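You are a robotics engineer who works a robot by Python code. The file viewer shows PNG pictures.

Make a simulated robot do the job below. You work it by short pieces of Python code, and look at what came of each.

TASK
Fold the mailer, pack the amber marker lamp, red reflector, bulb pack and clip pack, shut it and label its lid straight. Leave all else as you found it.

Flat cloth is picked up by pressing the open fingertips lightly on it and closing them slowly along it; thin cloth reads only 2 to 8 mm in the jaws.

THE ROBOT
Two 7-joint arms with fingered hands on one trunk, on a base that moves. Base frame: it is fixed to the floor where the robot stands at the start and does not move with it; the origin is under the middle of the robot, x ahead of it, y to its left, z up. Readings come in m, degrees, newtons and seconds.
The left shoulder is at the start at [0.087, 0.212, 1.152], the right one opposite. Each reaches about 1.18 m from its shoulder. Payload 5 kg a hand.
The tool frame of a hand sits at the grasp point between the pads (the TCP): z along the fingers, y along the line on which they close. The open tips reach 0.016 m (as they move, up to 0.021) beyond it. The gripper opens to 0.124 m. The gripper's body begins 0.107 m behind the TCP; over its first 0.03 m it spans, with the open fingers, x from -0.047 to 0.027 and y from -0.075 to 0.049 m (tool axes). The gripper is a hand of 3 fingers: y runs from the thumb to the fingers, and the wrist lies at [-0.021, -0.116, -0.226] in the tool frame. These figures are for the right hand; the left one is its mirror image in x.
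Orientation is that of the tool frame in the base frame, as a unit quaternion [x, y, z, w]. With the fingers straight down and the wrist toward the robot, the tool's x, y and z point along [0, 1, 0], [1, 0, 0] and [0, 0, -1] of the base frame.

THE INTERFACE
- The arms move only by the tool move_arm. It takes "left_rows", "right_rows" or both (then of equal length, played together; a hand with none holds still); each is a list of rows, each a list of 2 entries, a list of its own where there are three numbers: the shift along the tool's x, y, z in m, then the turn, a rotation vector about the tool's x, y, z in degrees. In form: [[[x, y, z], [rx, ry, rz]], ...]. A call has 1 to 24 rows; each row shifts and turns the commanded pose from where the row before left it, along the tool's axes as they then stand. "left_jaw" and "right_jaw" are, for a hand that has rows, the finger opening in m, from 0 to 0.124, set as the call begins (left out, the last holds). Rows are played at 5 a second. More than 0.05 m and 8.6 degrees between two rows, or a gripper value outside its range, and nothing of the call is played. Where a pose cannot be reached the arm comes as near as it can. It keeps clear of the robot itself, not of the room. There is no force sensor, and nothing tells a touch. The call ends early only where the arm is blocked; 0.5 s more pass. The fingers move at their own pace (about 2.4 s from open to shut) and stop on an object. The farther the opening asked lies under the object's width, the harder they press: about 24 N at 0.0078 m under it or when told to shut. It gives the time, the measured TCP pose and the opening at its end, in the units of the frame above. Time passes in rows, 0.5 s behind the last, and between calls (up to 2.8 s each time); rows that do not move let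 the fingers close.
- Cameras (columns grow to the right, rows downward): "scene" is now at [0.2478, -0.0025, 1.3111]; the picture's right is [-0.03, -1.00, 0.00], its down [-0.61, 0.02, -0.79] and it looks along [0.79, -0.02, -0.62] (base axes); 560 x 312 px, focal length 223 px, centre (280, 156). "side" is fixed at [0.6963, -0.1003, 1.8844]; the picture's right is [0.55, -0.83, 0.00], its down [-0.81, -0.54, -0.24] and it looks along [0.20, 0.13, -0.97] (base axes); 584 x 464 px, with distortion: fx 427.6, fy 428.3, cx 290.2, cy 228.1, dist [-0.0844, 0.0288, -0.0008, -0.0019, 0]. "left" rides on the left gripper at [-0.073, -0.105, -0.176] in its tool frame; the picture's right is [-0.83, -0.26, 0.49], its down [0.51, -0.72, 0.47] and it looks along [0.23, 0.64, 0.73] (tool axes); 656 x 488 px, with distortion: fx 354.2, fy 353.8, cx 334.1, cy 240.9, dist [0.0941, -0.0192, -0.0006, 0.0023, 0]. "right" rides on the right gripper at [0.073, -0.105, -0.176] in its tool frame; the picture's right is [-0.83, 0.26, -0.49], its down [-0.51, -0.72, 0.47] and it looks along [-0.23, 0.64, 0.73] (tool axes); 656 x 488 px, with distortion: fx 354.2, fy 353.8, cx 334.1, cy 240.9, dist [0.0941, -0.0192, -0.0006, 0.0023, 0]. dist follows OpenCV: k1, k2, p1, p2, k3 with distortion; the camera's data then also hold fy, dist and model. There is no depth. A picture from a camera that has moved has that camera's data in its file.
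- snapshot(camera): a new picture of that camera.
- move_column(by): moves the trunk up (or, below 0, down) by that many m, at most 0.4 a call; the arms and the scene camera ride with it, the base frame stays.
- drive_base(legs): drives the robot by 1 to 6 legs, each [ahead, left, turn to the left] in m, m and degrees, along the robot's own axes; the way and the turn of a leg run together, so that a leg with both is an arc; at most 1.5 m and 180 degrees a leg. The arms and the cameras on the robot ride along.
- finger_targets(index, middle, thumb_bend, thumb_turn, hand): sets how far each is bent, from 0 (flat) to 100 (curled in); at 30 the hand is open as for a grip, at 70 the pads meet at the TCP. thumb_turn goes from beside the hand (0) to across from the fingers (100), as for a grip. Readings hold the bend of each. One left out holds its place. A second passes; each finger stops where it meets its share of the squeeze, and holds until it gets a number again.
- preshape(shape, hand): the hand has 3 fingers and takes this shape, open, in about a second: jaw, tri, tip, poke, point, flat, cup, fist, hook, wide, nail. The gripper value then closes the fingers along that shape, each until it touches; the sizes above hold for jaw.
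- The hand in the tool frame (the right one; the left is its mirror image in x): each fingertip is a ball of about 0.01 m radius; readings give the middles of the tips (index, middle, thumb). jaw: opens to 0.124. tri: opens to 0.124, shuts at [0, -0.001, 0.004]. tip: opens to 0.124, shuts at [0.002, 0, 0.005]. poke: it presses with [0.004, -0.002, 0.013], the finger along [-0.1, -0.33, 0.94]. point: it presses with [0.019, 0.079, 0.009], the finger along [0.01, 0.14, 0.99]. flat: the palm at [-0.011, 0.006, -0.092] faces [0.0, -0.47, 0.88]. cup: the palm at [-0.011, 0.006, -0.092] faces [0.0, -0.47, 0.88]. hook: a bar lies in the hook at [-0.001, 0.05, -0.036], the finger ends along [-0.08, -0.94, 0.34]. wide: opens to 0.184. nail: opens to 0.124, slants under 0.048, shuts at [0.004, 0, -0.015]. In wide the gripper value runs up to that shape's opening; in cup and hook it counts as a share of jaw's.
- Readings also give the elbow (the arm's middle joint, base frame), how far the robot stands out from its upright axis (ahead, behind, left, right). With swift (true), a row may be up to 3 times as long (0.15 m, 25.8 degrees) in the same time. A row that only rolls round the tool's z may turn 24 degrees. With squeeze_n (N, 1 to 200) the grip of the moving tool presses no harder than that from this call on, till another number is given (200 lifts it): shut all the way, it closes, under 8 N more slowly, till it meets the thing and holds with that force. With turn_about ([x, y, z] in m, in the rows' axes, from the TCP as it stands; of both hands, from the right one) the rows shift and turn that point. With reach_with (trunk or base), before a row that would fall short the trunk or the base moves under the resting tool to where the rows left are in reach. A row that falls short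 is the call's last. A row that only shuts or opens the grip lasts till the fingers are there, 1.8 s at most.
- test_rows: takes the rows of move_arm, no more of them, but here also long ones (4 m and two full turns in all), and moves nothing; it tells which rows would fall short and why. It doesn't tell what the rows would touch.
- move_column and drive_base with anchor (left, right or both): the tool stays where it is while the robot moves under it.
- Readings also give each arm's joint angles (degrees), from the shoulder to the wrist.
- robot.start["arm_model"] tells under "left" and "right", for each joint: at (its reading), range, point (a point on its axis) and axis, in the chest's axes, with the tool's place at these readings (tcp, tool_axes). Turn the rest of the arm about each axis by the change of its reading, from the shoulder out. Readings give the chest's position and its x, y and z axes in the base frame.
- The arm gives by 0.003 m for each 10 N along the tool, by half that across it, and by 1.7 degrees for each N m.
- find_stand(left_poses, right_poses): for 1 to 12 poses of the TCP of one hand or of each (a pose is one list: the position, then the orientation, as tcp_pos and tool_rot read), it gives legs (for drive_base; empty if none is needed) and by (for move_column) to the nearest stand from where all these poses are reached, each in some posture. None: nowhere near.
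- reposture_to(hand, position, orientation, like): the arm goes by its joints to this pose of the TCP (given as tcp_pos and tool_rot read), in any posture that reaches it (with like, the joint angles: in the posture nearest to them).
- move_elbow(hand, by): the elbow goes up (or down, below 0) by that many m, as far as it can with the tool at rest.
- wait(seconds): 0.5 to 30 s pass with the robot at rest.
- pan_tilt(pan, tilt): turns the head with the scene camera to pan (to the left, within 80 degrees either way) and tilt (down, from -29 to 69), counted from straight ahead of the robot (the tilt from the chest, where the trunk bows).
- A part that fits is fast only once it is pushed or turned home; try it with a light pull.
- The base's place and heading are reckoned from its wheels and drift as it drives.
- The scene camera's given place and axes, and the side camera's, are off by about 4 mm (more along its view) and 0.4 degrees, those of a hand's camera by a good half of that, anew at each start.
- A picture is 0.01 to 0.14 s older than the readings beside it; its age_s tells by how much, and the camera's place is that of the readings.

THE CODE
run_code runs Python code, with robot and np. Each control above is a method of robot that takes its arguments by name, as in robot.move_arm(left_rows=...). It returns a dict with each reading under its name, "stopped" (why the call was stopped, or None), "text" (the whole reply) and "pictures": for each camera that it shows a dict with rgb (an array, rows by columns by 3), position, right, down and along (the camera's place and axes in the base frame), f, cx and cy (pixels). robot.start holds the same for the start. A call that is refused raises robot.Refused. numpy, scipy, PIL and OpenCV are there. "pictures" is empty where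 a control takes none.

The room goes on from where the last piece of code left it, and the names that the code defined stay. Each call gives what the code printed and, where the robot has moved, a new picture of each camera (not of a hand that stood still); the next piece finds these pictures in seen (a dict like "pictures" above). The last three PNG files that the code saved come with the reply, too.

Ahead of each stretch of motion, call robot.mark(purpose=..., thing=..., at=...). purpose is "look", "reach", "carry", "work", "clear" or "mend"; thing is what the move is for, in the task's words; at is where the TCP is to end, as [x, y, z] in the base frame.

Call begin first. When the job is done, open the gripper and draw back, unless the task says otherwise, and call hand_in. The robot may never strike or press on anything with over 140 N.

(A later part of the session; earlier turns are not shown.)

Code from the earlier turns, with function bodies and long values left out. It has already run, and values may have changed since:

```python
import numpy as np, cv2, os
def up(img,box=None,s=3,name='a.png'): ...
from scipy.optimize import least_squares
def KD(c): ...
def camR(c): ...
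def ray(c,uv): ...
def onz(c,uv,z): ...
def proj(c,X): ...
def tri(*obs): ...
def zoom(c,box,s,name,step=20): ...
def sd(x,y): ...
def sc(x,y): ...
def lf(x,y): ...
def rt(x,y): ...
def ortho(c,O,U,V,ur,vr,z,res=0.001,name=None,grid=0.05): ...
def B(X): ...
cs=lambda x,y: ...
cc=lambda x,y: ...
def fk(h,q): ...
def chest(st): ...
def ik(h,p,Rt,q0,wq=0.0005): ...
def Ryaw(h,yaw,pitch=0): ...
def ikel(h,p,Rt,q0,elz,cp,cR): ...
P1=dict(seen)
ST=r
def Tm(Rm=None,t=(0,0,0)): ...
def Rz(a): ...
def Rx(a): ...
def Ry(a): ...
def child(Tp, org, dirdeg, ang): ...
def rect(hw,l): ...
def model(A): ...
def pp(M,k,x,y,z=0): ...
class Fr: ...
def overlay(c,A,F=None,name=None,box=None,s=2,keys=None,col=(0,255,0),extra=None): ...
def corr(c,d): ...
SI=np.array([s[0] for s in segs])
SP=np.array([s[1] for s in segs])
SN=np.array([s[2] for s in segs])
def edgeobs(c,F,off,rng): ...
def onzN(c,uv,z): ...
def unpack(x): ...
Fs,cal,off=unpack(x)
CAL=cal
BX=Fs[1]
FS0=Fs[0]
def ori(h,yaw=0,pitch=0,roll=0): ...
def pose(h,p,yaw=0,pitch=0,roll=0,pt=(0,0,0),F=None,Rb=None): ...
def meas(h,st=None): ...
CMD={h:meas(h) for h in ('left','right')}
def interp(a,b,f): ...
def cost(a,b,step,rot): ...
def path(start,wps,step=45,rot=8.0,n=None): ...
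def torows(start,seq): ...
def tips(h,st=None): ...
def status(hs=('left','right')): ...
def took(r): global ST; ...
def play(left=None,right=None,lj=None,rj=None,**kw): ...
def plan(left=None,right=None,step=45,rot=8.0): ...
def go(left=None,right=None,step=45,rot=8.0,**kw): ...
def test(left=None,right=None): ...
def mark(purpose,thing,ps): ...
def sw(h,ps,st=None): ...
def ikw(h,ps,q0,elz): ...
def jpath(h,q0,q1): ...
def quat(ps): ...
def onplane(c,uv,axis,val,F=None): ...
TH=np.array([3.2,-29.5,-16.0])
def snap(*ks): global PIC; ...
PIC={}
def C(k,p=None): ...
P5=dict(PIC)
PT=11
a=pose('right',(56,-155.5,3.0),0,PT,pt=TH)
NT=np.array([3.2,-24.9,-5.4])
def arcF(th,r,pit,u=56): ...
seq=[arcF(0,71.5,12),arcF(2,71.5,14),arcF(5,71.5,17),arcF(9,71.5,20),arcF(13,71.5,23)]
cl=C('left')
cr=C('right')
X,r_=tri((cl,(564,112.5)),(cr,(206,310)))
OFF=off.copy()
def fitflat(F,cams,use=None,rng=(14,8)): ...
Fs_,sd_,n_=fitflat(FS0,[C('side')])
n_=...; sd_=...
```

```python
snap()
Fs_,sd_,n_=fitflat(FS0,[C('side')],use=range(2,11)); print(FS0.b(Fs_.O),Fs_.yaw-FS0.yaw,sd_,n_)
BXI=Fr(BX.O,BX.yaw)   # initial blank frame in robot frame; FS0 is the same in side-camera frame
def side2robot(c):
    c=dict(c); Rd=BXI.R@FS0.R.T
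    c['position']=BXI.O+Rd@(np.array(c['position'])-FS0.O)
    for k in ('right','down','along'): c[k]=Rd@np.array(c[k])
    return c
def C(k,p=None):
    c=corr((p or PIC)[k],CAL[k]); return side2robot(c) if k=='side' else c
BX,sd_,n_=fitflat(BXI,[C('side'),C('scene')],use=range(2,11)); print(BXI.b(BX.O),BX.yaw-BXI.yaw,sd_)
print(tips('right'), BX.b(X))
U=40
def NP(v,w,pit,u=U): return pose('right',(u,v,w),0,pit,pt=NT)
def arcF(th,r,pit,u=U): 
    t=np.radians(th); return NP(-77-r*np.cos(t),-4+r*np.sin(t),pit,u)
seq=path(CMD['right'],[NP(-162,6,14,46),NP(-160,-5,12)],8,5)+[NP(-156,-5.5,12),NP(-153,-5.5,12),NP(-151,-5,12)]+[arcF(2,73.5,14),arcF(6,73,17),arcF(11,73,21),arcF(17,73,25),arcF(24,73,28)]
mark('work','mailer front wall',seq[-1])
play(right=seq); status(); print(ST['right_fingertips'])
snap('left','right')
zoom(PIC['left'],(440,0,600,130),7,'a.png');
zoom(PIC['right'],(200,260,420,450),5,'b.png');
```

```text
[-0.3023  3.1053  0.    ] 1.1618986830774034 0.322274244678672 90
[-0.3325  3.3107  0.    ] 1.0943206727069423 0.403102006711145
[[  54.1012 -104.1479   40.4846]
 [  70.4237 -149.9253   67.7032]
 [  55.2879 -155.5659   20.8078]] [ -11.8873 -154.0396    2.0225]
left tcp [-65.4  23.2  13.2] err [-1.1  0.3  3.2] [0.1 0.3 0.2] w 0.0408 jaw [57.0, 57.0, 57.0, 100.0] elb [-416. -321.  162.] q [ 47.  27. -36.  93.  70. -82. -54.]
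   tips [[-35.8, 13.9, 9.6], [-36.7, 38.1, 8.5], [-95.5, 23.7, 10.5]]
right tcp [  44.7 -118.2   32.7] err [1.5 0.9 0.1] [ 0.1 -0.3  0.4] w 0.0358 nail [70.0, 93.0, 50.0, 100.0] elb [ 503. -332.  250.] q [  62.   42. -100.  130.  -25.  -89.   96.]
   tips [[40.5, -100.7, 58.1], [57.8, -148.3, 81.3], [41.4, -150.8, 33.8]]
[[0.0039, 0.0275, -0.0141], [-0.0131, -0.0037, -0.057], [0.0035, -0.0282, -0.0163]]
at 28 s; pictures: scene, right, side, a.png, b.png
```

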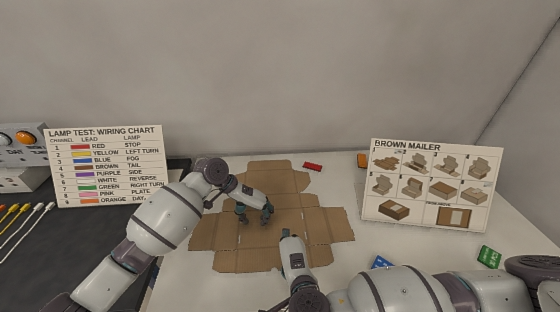

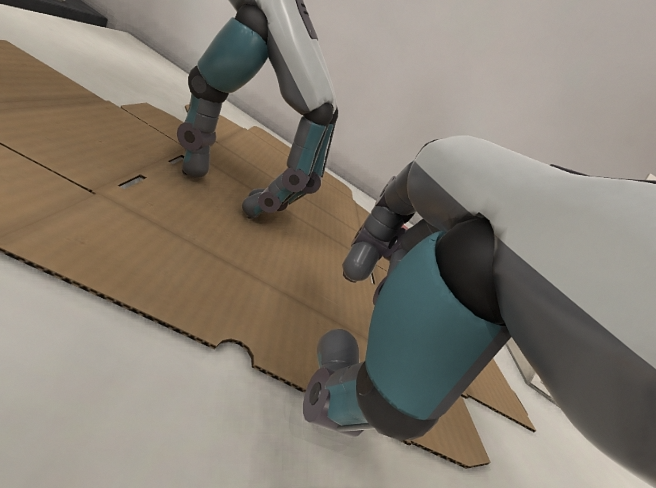

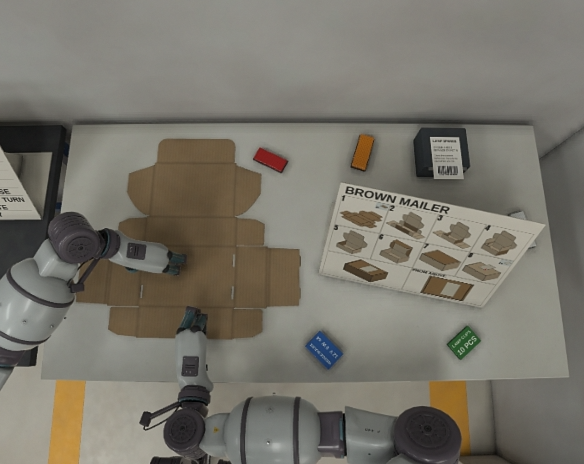

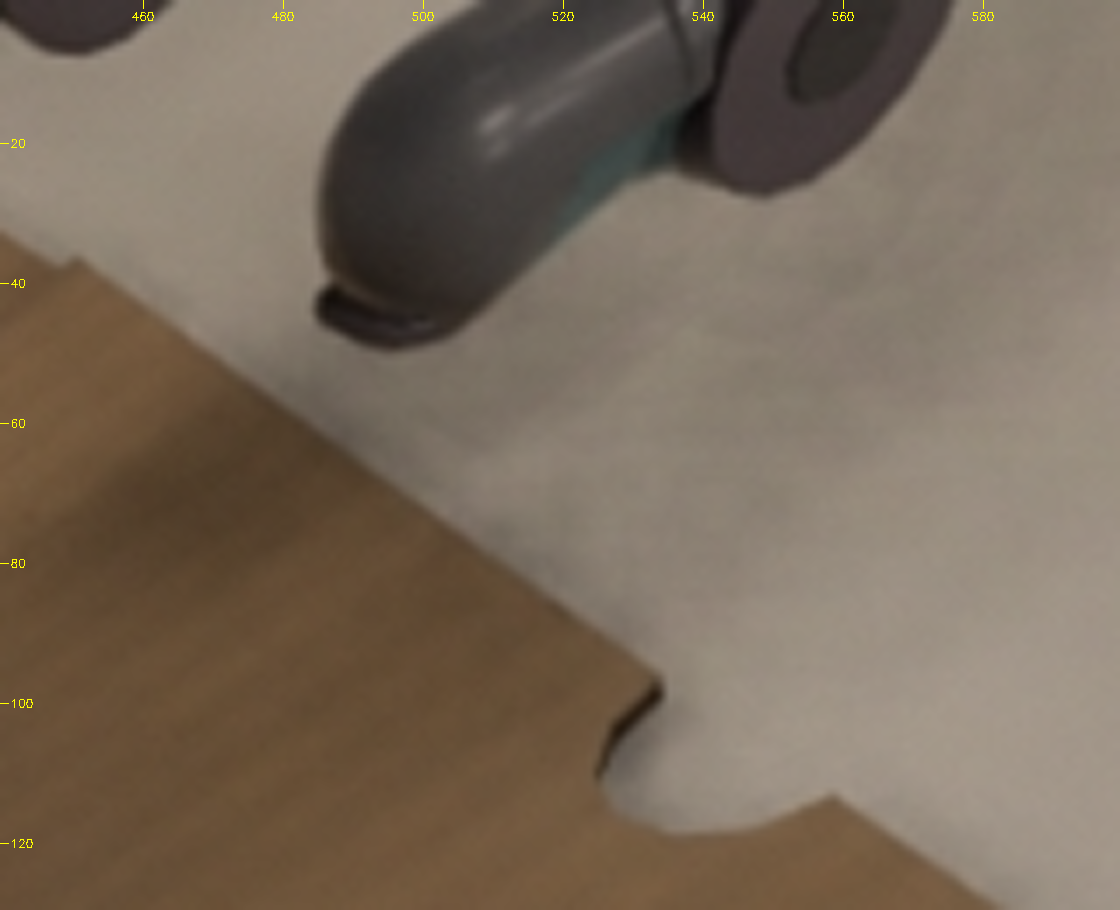

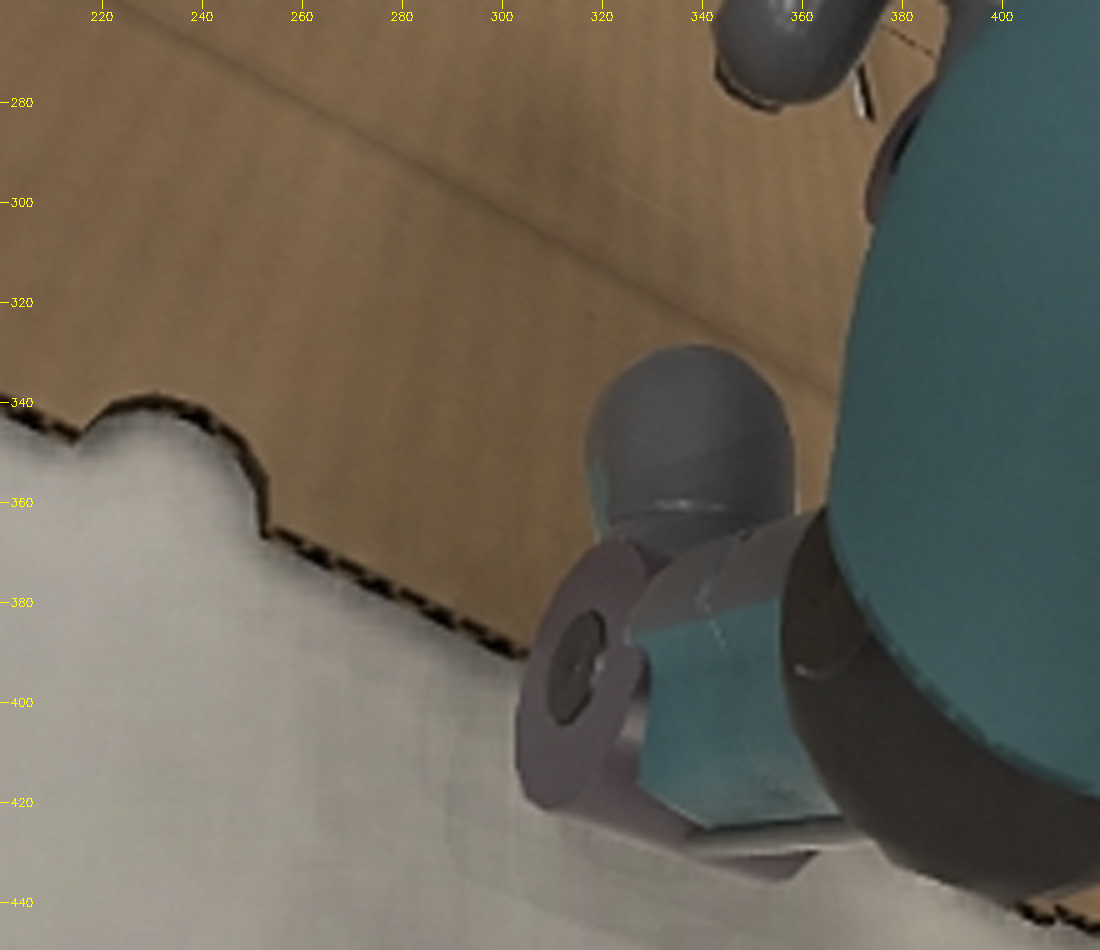

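```python
snap(); cl=C('left'); cr=C('right')
B2,sd_,n_=fitflat(BX,[C('side'),C('scene')],use=range(2,11)); print(BX.b(B2.O),B2.yaw-BX.yaw,sd_); BX=B2
X,r_=tri((cl,(534,96.5)),(cr,(252.5,364.8))); print('notchR',BX.b(X),r_)
X,r_=tri((cl,(558.5,113.3)),(cr,(215,346))); print('notchL',BX.b(X),r_)
zoom(PIC['right'],(380,330,560,488),6,'a.png'); zoom(PIC['right'],(0,120,260,330),5,'b.png');
```

```text
[-0.0337  2.0277  0.    ] 0.5404077739096351 0.4338056093320923
notchR [   9.1376 -153.438    -0.1937] [0.0019825812134447703, 0.0019825812134448106]
notchL [ -12.6286 -153.7352    0.3281] [0.0018398088340427952, 0.001839808834042767]
at 28 s; pictures: a.png, b.png
```

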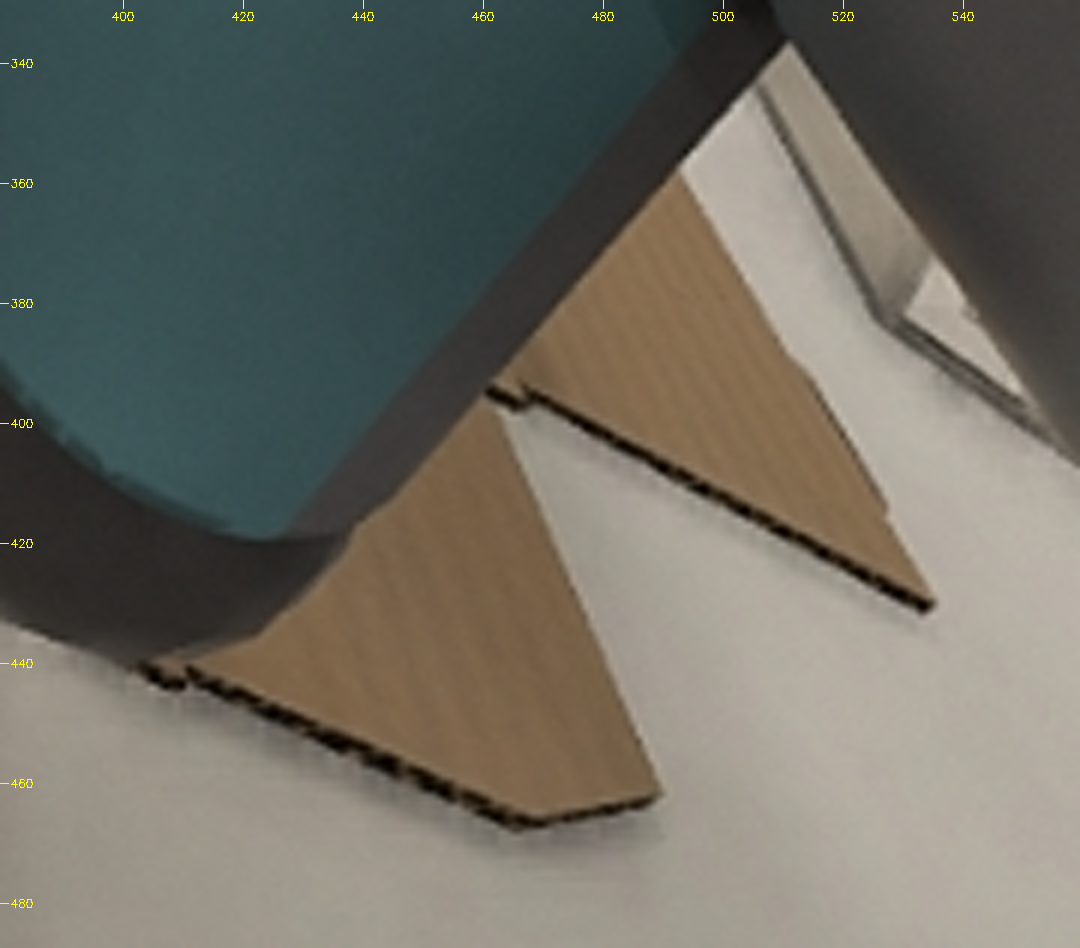

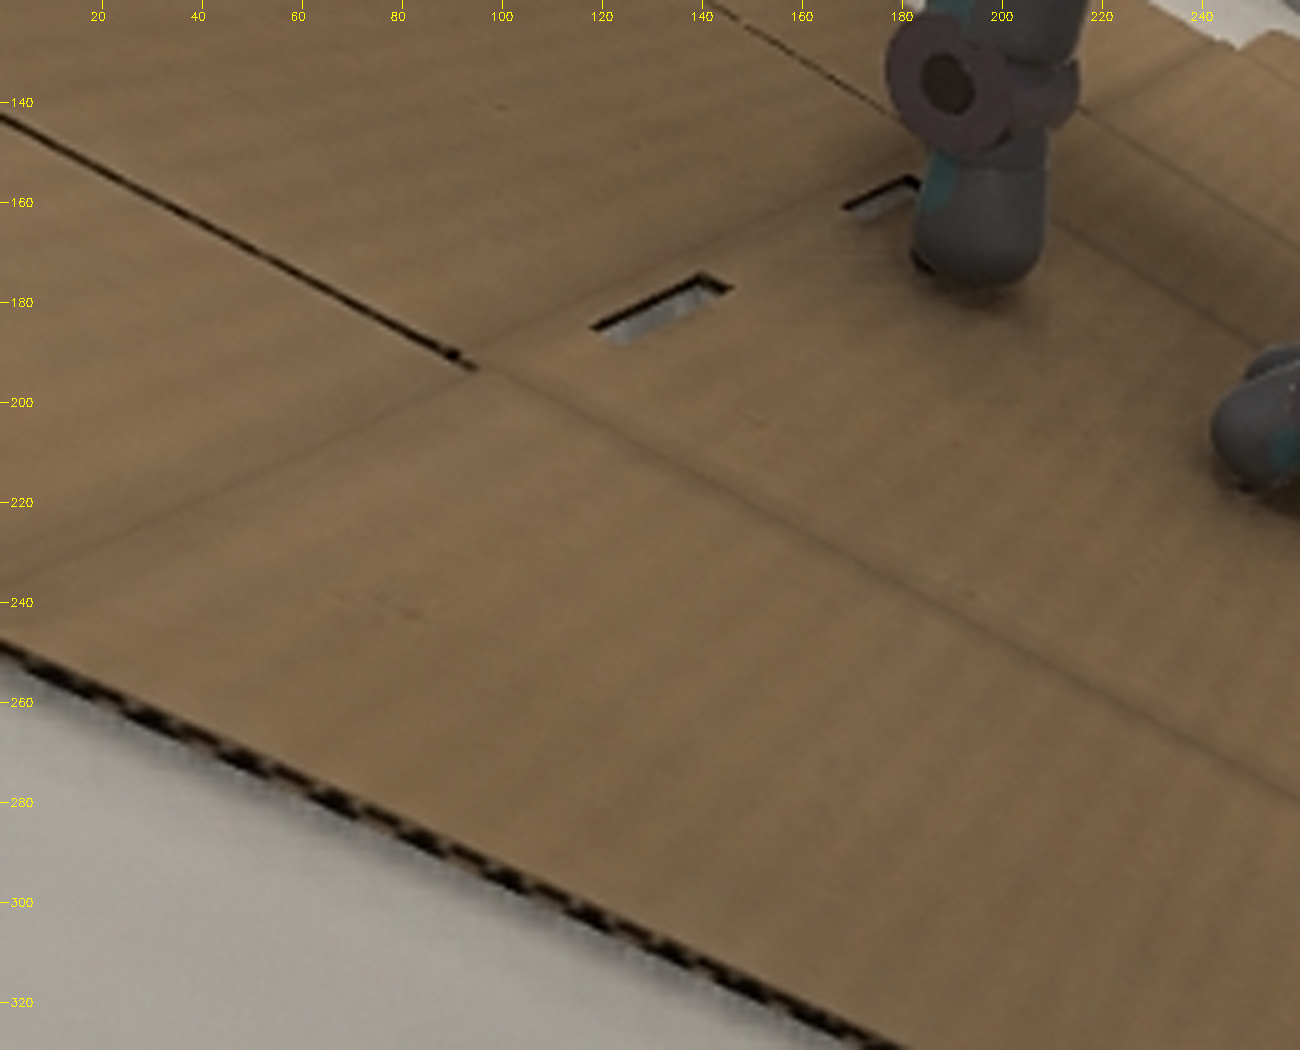

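```python
U=-35
def NP(v,w,pit,u=None): return pose('right',(U if u is None else u,v,w),0,pit,pt=NT)
def arcF(th,r,pit,u=None): 
    t=np.radians(th); return NP(-76.7-r*np.cos(t),-4+r*np.sin(t),pit,u)
s1=path(CMD['right'],[NP(-166,12,14,-20),NP(-163,-3,12)],22,6)+[NP(-160,-5.5,12),NP(-156,-5.7,12),NP(-152,-5.7,12),NP(-149,-5.5,12)]
s2=[arcF(1.5,71.5,13),arcF(5,71,15),arcF(10,71,18),arcF(16,71,21),arcF(23,71,23),arcF(31,71,25),arcF(39,71,25),arcF(46,71,25)]
Lp=(CMD['left'][0]-[0,0,0.003],CMD['left'][1])
test(left=[Lp]*len(s1+s2),right=s1+s2)
mark('work','mailer front wall',s2[-1])
play(left=[Lp],right=s1); status(); print(ST['right_fingertips'])
snap('left','right'); zoom(PIC['right'],(200,260,420,450),5,'b.png'); zoom(PIC['left'],(440,80,656,330),4,'a.png');
```

```text
every row is in reach
left fingertips at the last pose, as now bent (base frame): [[0.658, 0.229, 0.825], [0.678, 0.242, 0.824], [0.634, 0.284, 0.826]]
right fingertips at the last pose, as now bent (base frame): [[0.581, 0.178, 0.902], [0.551, 0.138, 0.927], [0.538, 0.148, 0.88]]
left tcp [-62.5  21.6  13.3] err [1.5 0.1 6.3] [0.1 0.1 0.1] w 0.0407 jaw [58.0, 57.0, 57.0, 100.0] elb [-418. -317.  161.] q [ 47.  27. -36.  92.  70. -82. -54.]
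   tips [[-34.0, 13.2, 8.3], [-33.6, 36.1, 8.7], [-94.1, 22.2, 10.4]]
right tcp [ -30.3 -127.2   -3.6] err [ 1.5 -3.6  2. ] [-0.   0.   0.3] w 0.0368 nail [70.0, 93.0, 50.0, 100.0] elb [ 434. -302.  226.] q [ 62.  32. -94. 124.  -4. -90.  91.]
   tips [[-34.4, -103.2, 15.9], [-17.2, -142.5, 51.4], [-32.9, -159.3, 5.6]]
[[0.0039, 0.0275, -0.0141], [-0.0131, -0.0037, -0.057], [0.0027, -0.0295, -0.0157]]
at 30 s; pictures: scene, right, side, b.png, a.png
```

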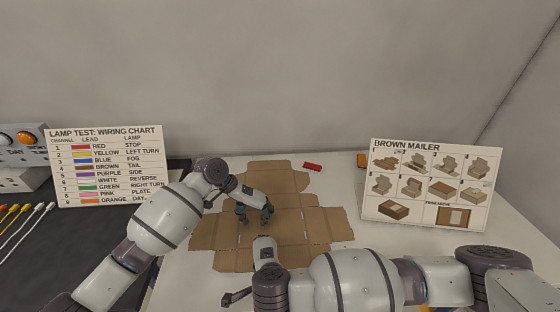

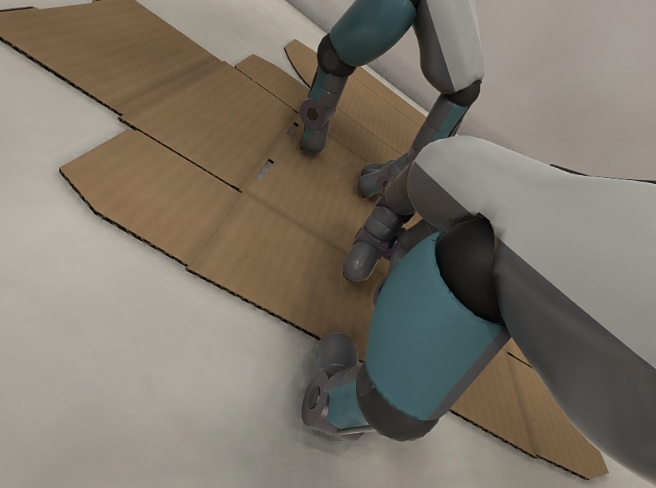

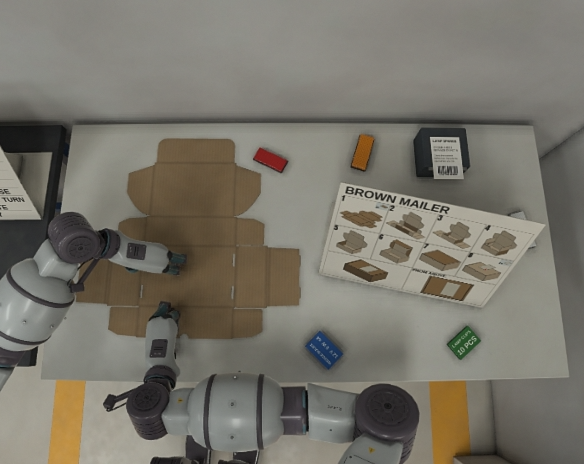

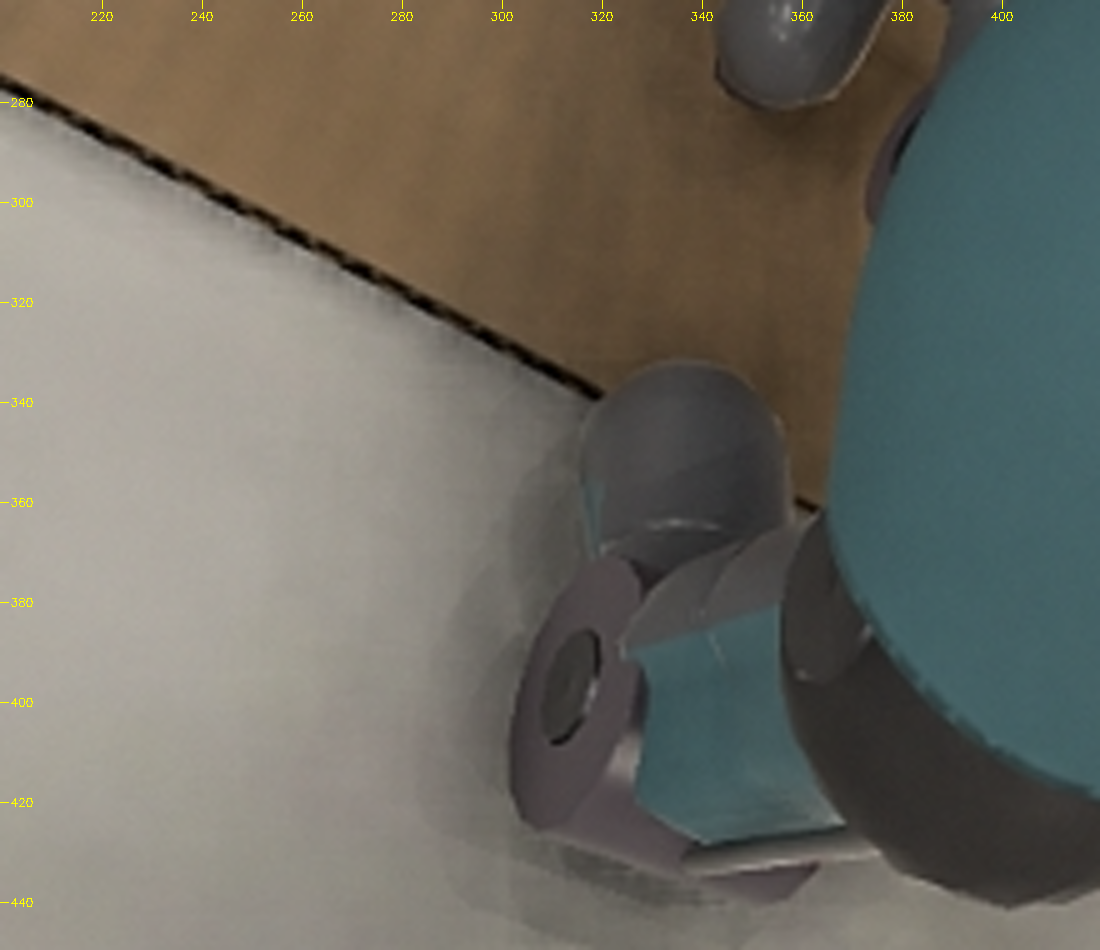

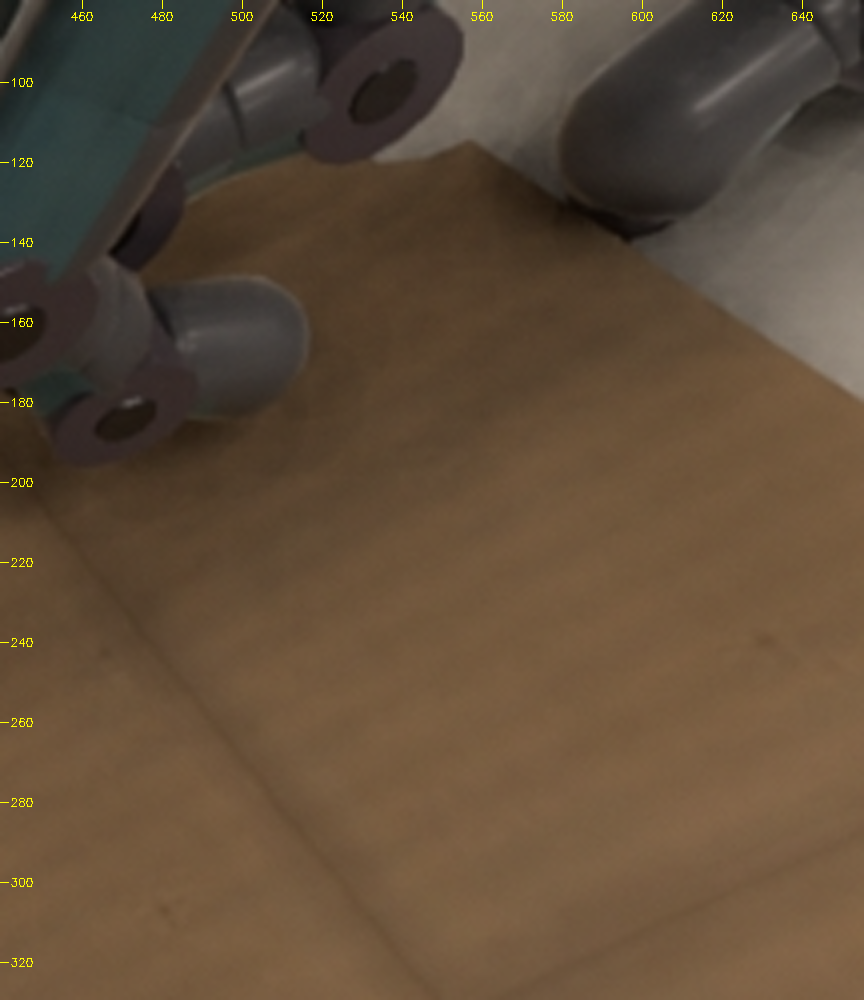

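```python
play(right=s2); status(); print(ST['right_fingertips'])
```

```text
left tcp [-62.7  22.2  12.3] err [1.3 0.7 5.3] [ 0.1 -0.1  0.3] w 0.0417 jaw [57.0, 57.0, 56.0, 100.0] elb [-418. -317.  161.] q [ 47.  27. -36.  92.  70. -81. -54.]
   tips [[-33.1, 13.3, 7.2], [-33.8, 36.8, 7.8], [-94.4, 21.1, 9.4]]
right tcp [ -31.7 -100.9   54.7] err [0.1 0.3 2. ] [-0.  -0.1  0.1] w 0.0359 nail [70.0, 93.0, 50.0, 100.0] elb [ 431. -290.  236.] q [ 64.  32. -96. 127. -16. -94.  92.]
   tips [[-35.8, -81.9, 79.1], [-18.7, -128.3, 104.8], [-34.7, -134.7, 57.8]]
[[0.0039, 0.0275, -0.0141], [-0.0131, -0.0037, -0.057], [0.003, -0.0293, -0.0171]]
at 33 s; pictures: scene, right, side
```

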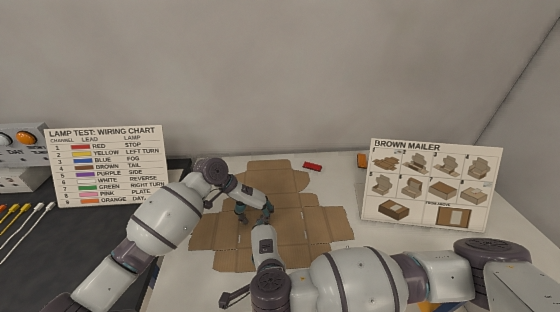

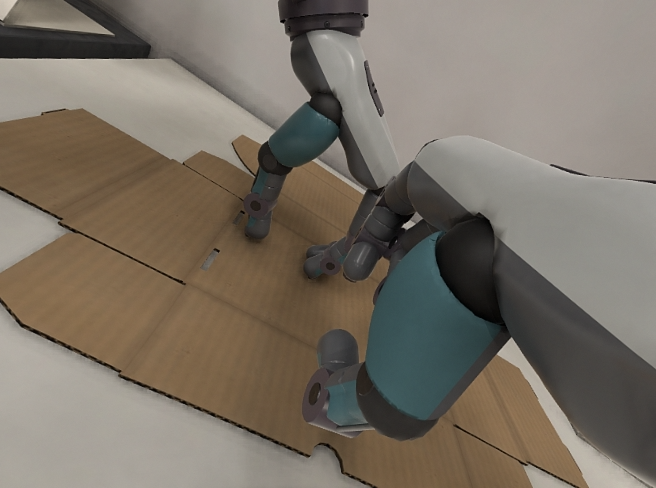

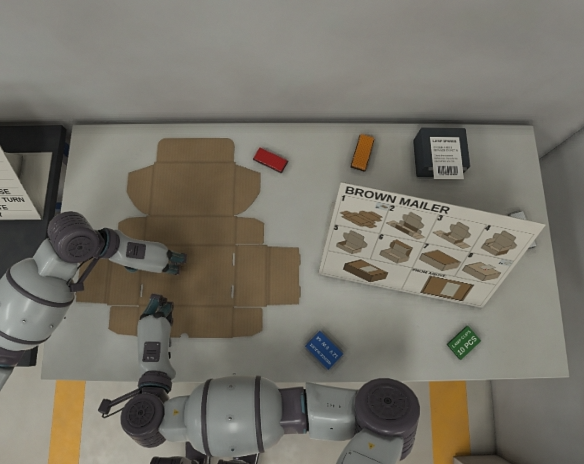

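```python
snap(); cl=C('left'); cr=C('right')
B2,sd_,n_=fitflat(BX,[C('side'),C('scene')],use=range(2,11)); print(BX.b(B2.O),B2.yaw-BX.yaw,sd_); BX=B2
overlay(cr,{},name='a.png',box=(0,200,400,488),s=3); overlay(cl,{},name='b.png',box=(400,0,656,400),s=3);
```

```text
[-0.3176  2.3704  0.    ] 0.33363572012006415 0.3759007092724907
at 33 s; pictures: a.png, b.png
```

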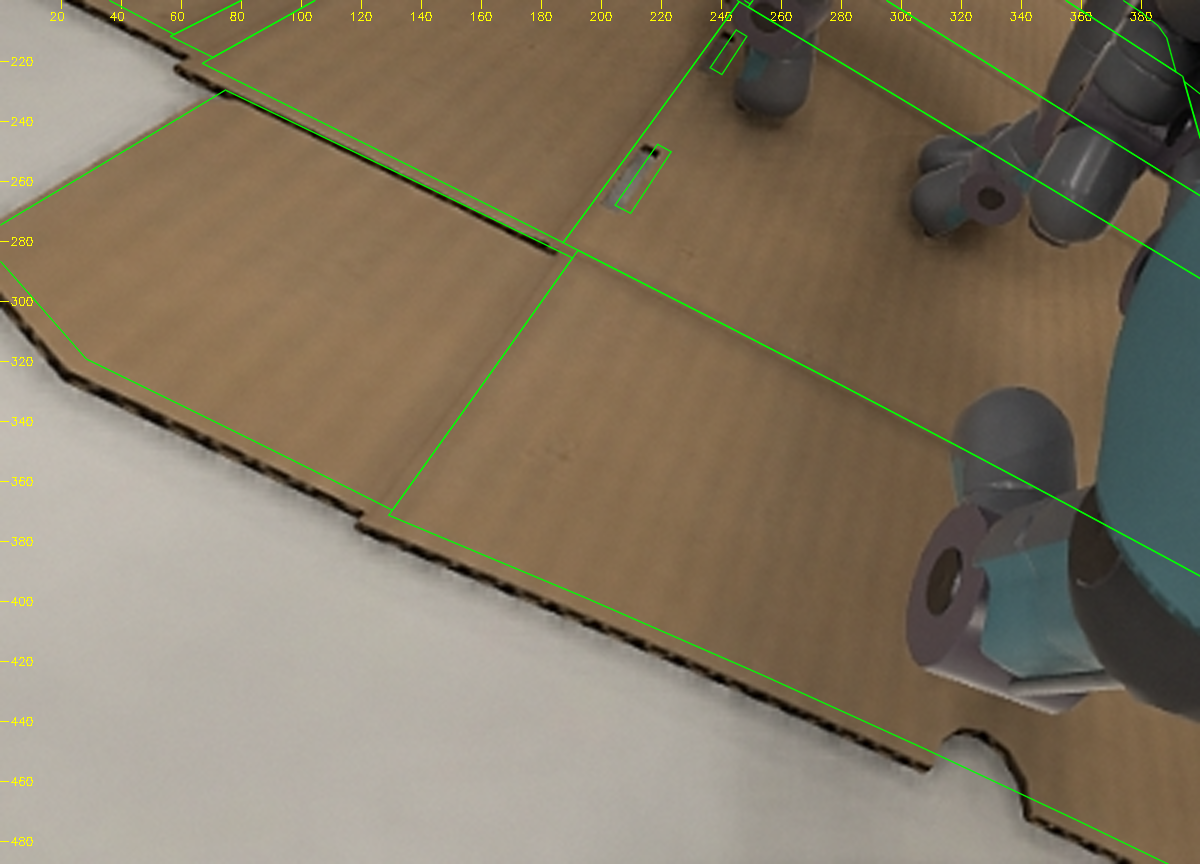

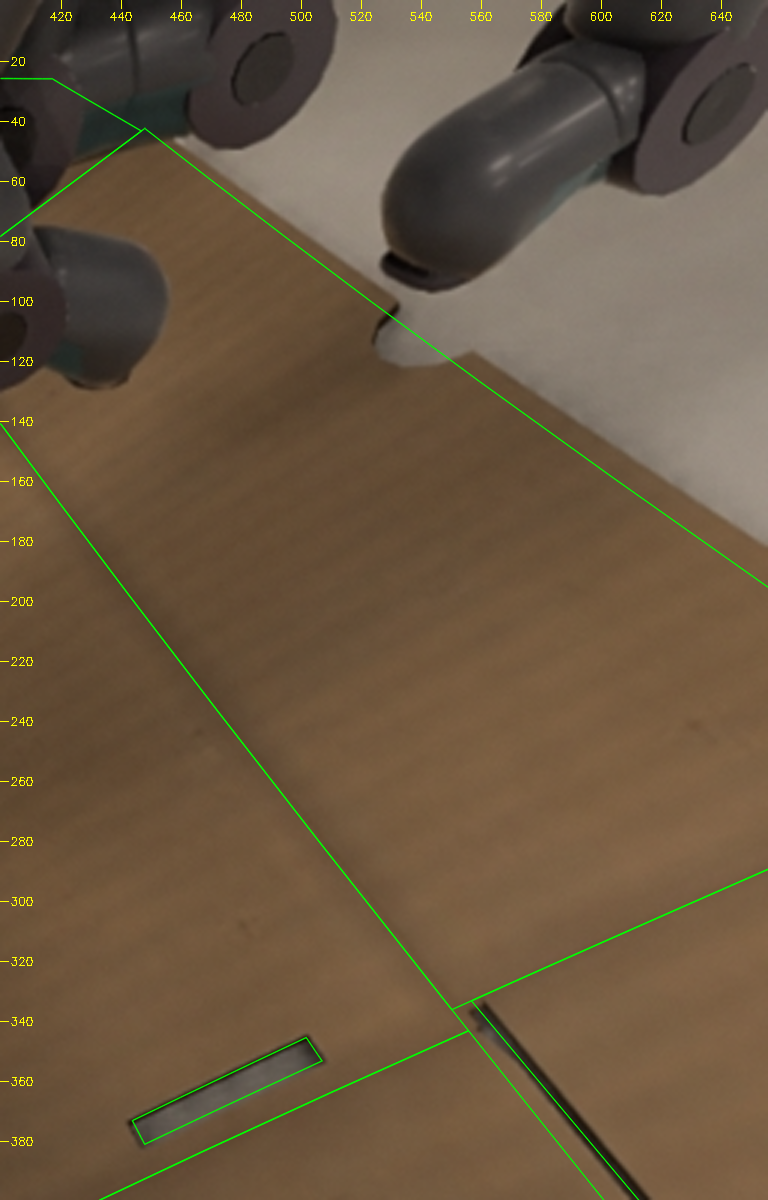

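```python
cs_=corr(P1['side'],CAL['side']); cs_=side2robot(cs_)
g=P1['side']['rgb'].astype(float).mean(2); E=[]
for x in (60,66,72,78,440,448,456,462):
    col=P1['side']['rgb'][370:390,x,2].astype(float); hi=col[:4].mean(); lo=col[-4:].mean(); k=np.argmax(col<(hi+lo)/2); y=370+k-1+(col[k-1]-(hi+lo)/2)/(col[k-1]-col[k])
    E.append(onz(cs_,(x,y),BX.O[2]-0.004))
E=np.array(E); Eb=BX.b(E); pf=np.polyfit(Eb[:,0],Eb[:,1],1); print(Eb.round(1),pf,np.degrees(np.arctan(pf[0])))
EDGE=E.copy()
def rebase(*hs):
    for h in hs: CMD[h]=meas(h)
Lp=pose('left',(-200,2,8.5),90,1)
mark('reach','mailer side panel, to slide the blank to the bench edge',Lp)
seq=path(CMD['left'],[pose('left',(-66,22,24),90)],10)
play(left=seq)
seq=path(CMD['left'],[pose('left',(-130,12,34),90),pose('left',(-200,2,26),90,1)],22)+path(pose('left',(-200,2,26),90,1),[Lp],5)
play(left=seq,lj=0.11); status(['left']); print(ST['left_fingertips'])
```

```text
[[-298.  -259.    -4. ]
 [-283.  -259.    -4. ]
 [-268.  -259.1   -4. ]
 [-253.  -259.3   -4. ]
 [ 618.  -254.1   -4. ]
 [ 637.6 -254.1   -4. ]
 [ 657.3 -253.8   -4. ]
 [ 672.1 -253.9   -4. ]] [   0.0055 -257.5454] 0.3169729929463899
left tcp [-199.4    1.3   12.3] err [ 0.6 -0.7  3.8] [ 0.2 -0.3  0.3] w 0.1134 jaw [36.0, 35.0, 32.0, 98.0] elb [-507. -381.  180.] q [ 40.  39. -28.  95.  78. -81. -61.]
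   tips [[-139.7, -7.4, 6.5], [-133.9, 17.9, 10.2], [-264.1, 1.8, 7.5]]
[[-0.009, 0.0595, 0.0071], [0.0163, 0.0655, 0.0036], [0.0008, -0.0648, 0.0034]]
at 37 s; pictures: scene, left, side
```

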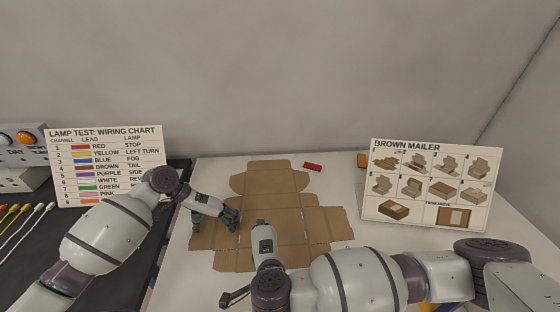

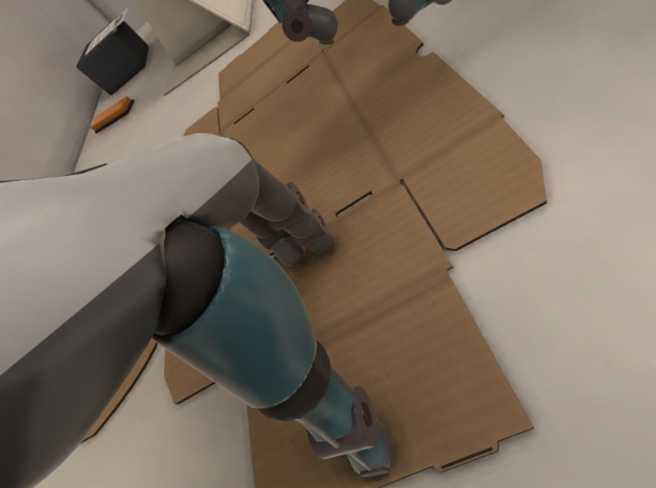

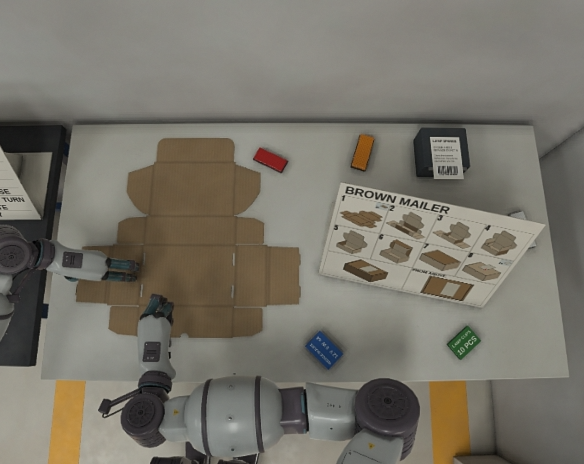

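```python
def basepose(st=None):
    x,y,h=(st or ST)['robot x, y, heading']; return Tm(Rz(h),(x,y,0))
def drive(legs,**kw):
    T0=basepose(); m0={h:meas(h) for h in CMD}
    r=took(robot.drive_base(legs=legs,**kw)); D=basepose()@np.linalg.inv(T0)
    for h in CMD:
        if kw.get('anchor') in (h,'both'): continue
        CMD[h]=(D[:3,:3]@CMD[h][0]+D[:3,3],D[:3,:3]@CMD[h][1])
    return D
mark('carry','mailer blank to the bench edge',CMD['left'][0]-0.221*BX.R[:,1])
D=drive([[-0.221,0.012,0]]); print(ST['robot x, y, heading'])
BX=Fr(D[:3,:3]@BX.O+D[:3,3],BX.yaw+np.degrees(np.arctan2(D[1,0],D[0,0])))
snap(); 
Ba,sd_,n_=fitflat(BX,[C('scene')],use=range(0,11)); print('scene',BX.b(Ba.O),Ba.yaw-BX.yaw,sd_,n_)
Bb,sd_,n_=fitflat(BX,[C('side')],use=range(0,11)); print('side',BX.b(Bb.O),Bb.yaw-BX.yaw,sd_,n_)
status()
```

```text
[-0.0536, -0.2442, 31.1]
scene [ 6.9895 -4.9236  0.    ] 2.202236607077431 0.6058985227162137 4
side [-8.3185  1.6882  0.    ] -8.07590422987866 1.344867240328926 5
left tcp [-200.9    2.1   12.2] err [-0.9  0.1  3.7] [0.3 0.3 0.2] w 0.1079 jaw [35.0, 36.0, 35.0, 98.0] elb [-506. -375.  183.] q [ 40.  39. -28.  96.  78. -81. -61.]
   tips [[-136.8, -6.1, 8.7], [-138.5, 17.4, 9.0], [-263.9, -0.5, 7.6]]
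right tcp [ -35.  -100.2   53.6] err [-2.9  3.1  0.9] [ 0.3 -0.2  0.3] w 0.0359 nail [70.0, 93.0, 50.0, 100.0] elb [ 427. -292.  239.] q [ 64.  32. -96. 127. -16. -94.  92.]
   tips [[-39.0, -81.4, 78.1], [-22.1, -127.9, 103.6], [-38.0, -134.0, 56.5]]
at 39 s; pictures: scene, right, left, side
```

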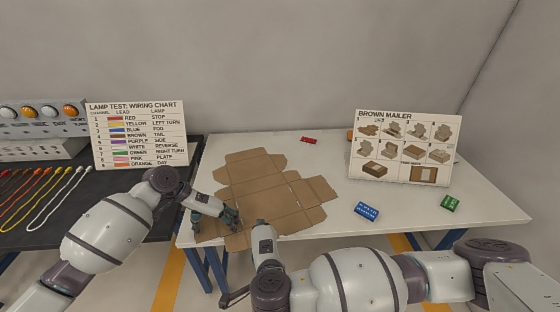

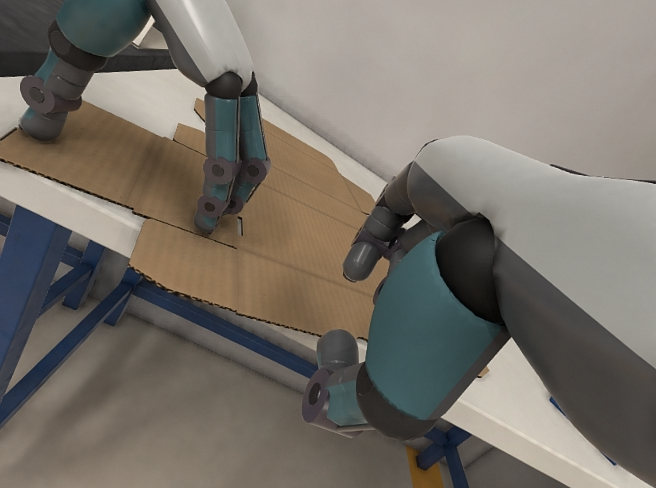

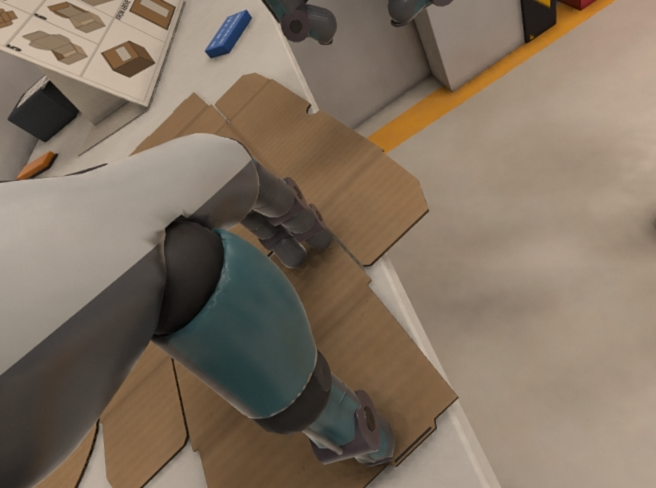

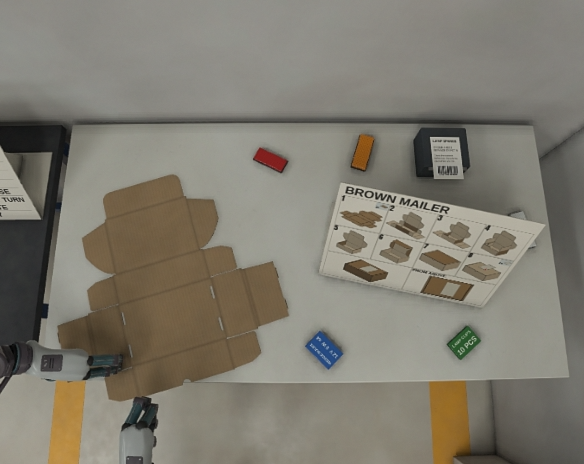

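```python
cs=C('side'); z=BX.O[2]
a=onz(cs,(187,381),z); b=onz(cs,(141,181.5),z)  # notch, tuck middle
vv=(b-a)/np.linalg.norm(b-a); G=Fr(a+vv*0.146,np.degrees(np.arctan2(vv[1],vv[0]))-90)
Bb,sd_,n_=fitflat(G,[cs],use=range(0,11),rng=(20,12,8)); print('side',BX.b(Bb.O),Bb.yaw-BX.yaw,sd_,n_)
Ba,sd_,n_=fitflat(Bb,[C('scene')],use=range(0,11)); print('scene',Bb.b(Ba.O),Ba.yaw-Bb.yaw,sd_,n_)
Bc,sd_,n_=fitflat(Bb,[C('left'),C('right')],use=range(0,11)); print('hands',Bb.b(Bc.O),Bc.yaw-Bb.yaw,sd_,n_)
overlay(C('right'),{},F=Ba,name='a.png'); overlay(C('left'),{},F=Ba,name='b.png');
```

```text
side [-16.3033 104.4854   0.    ] 17.583730723647058 0.3257126517004706 130
scene [ 1.2507 -0.5569  0.    ] -0.21574484960910212 0.4613494408990984 86
hands [-0.9651 -0.2663  0.    ] 0.7836900757612426 2.0756723790945304 101
at 39 s; pictures: a.png, b.png
```

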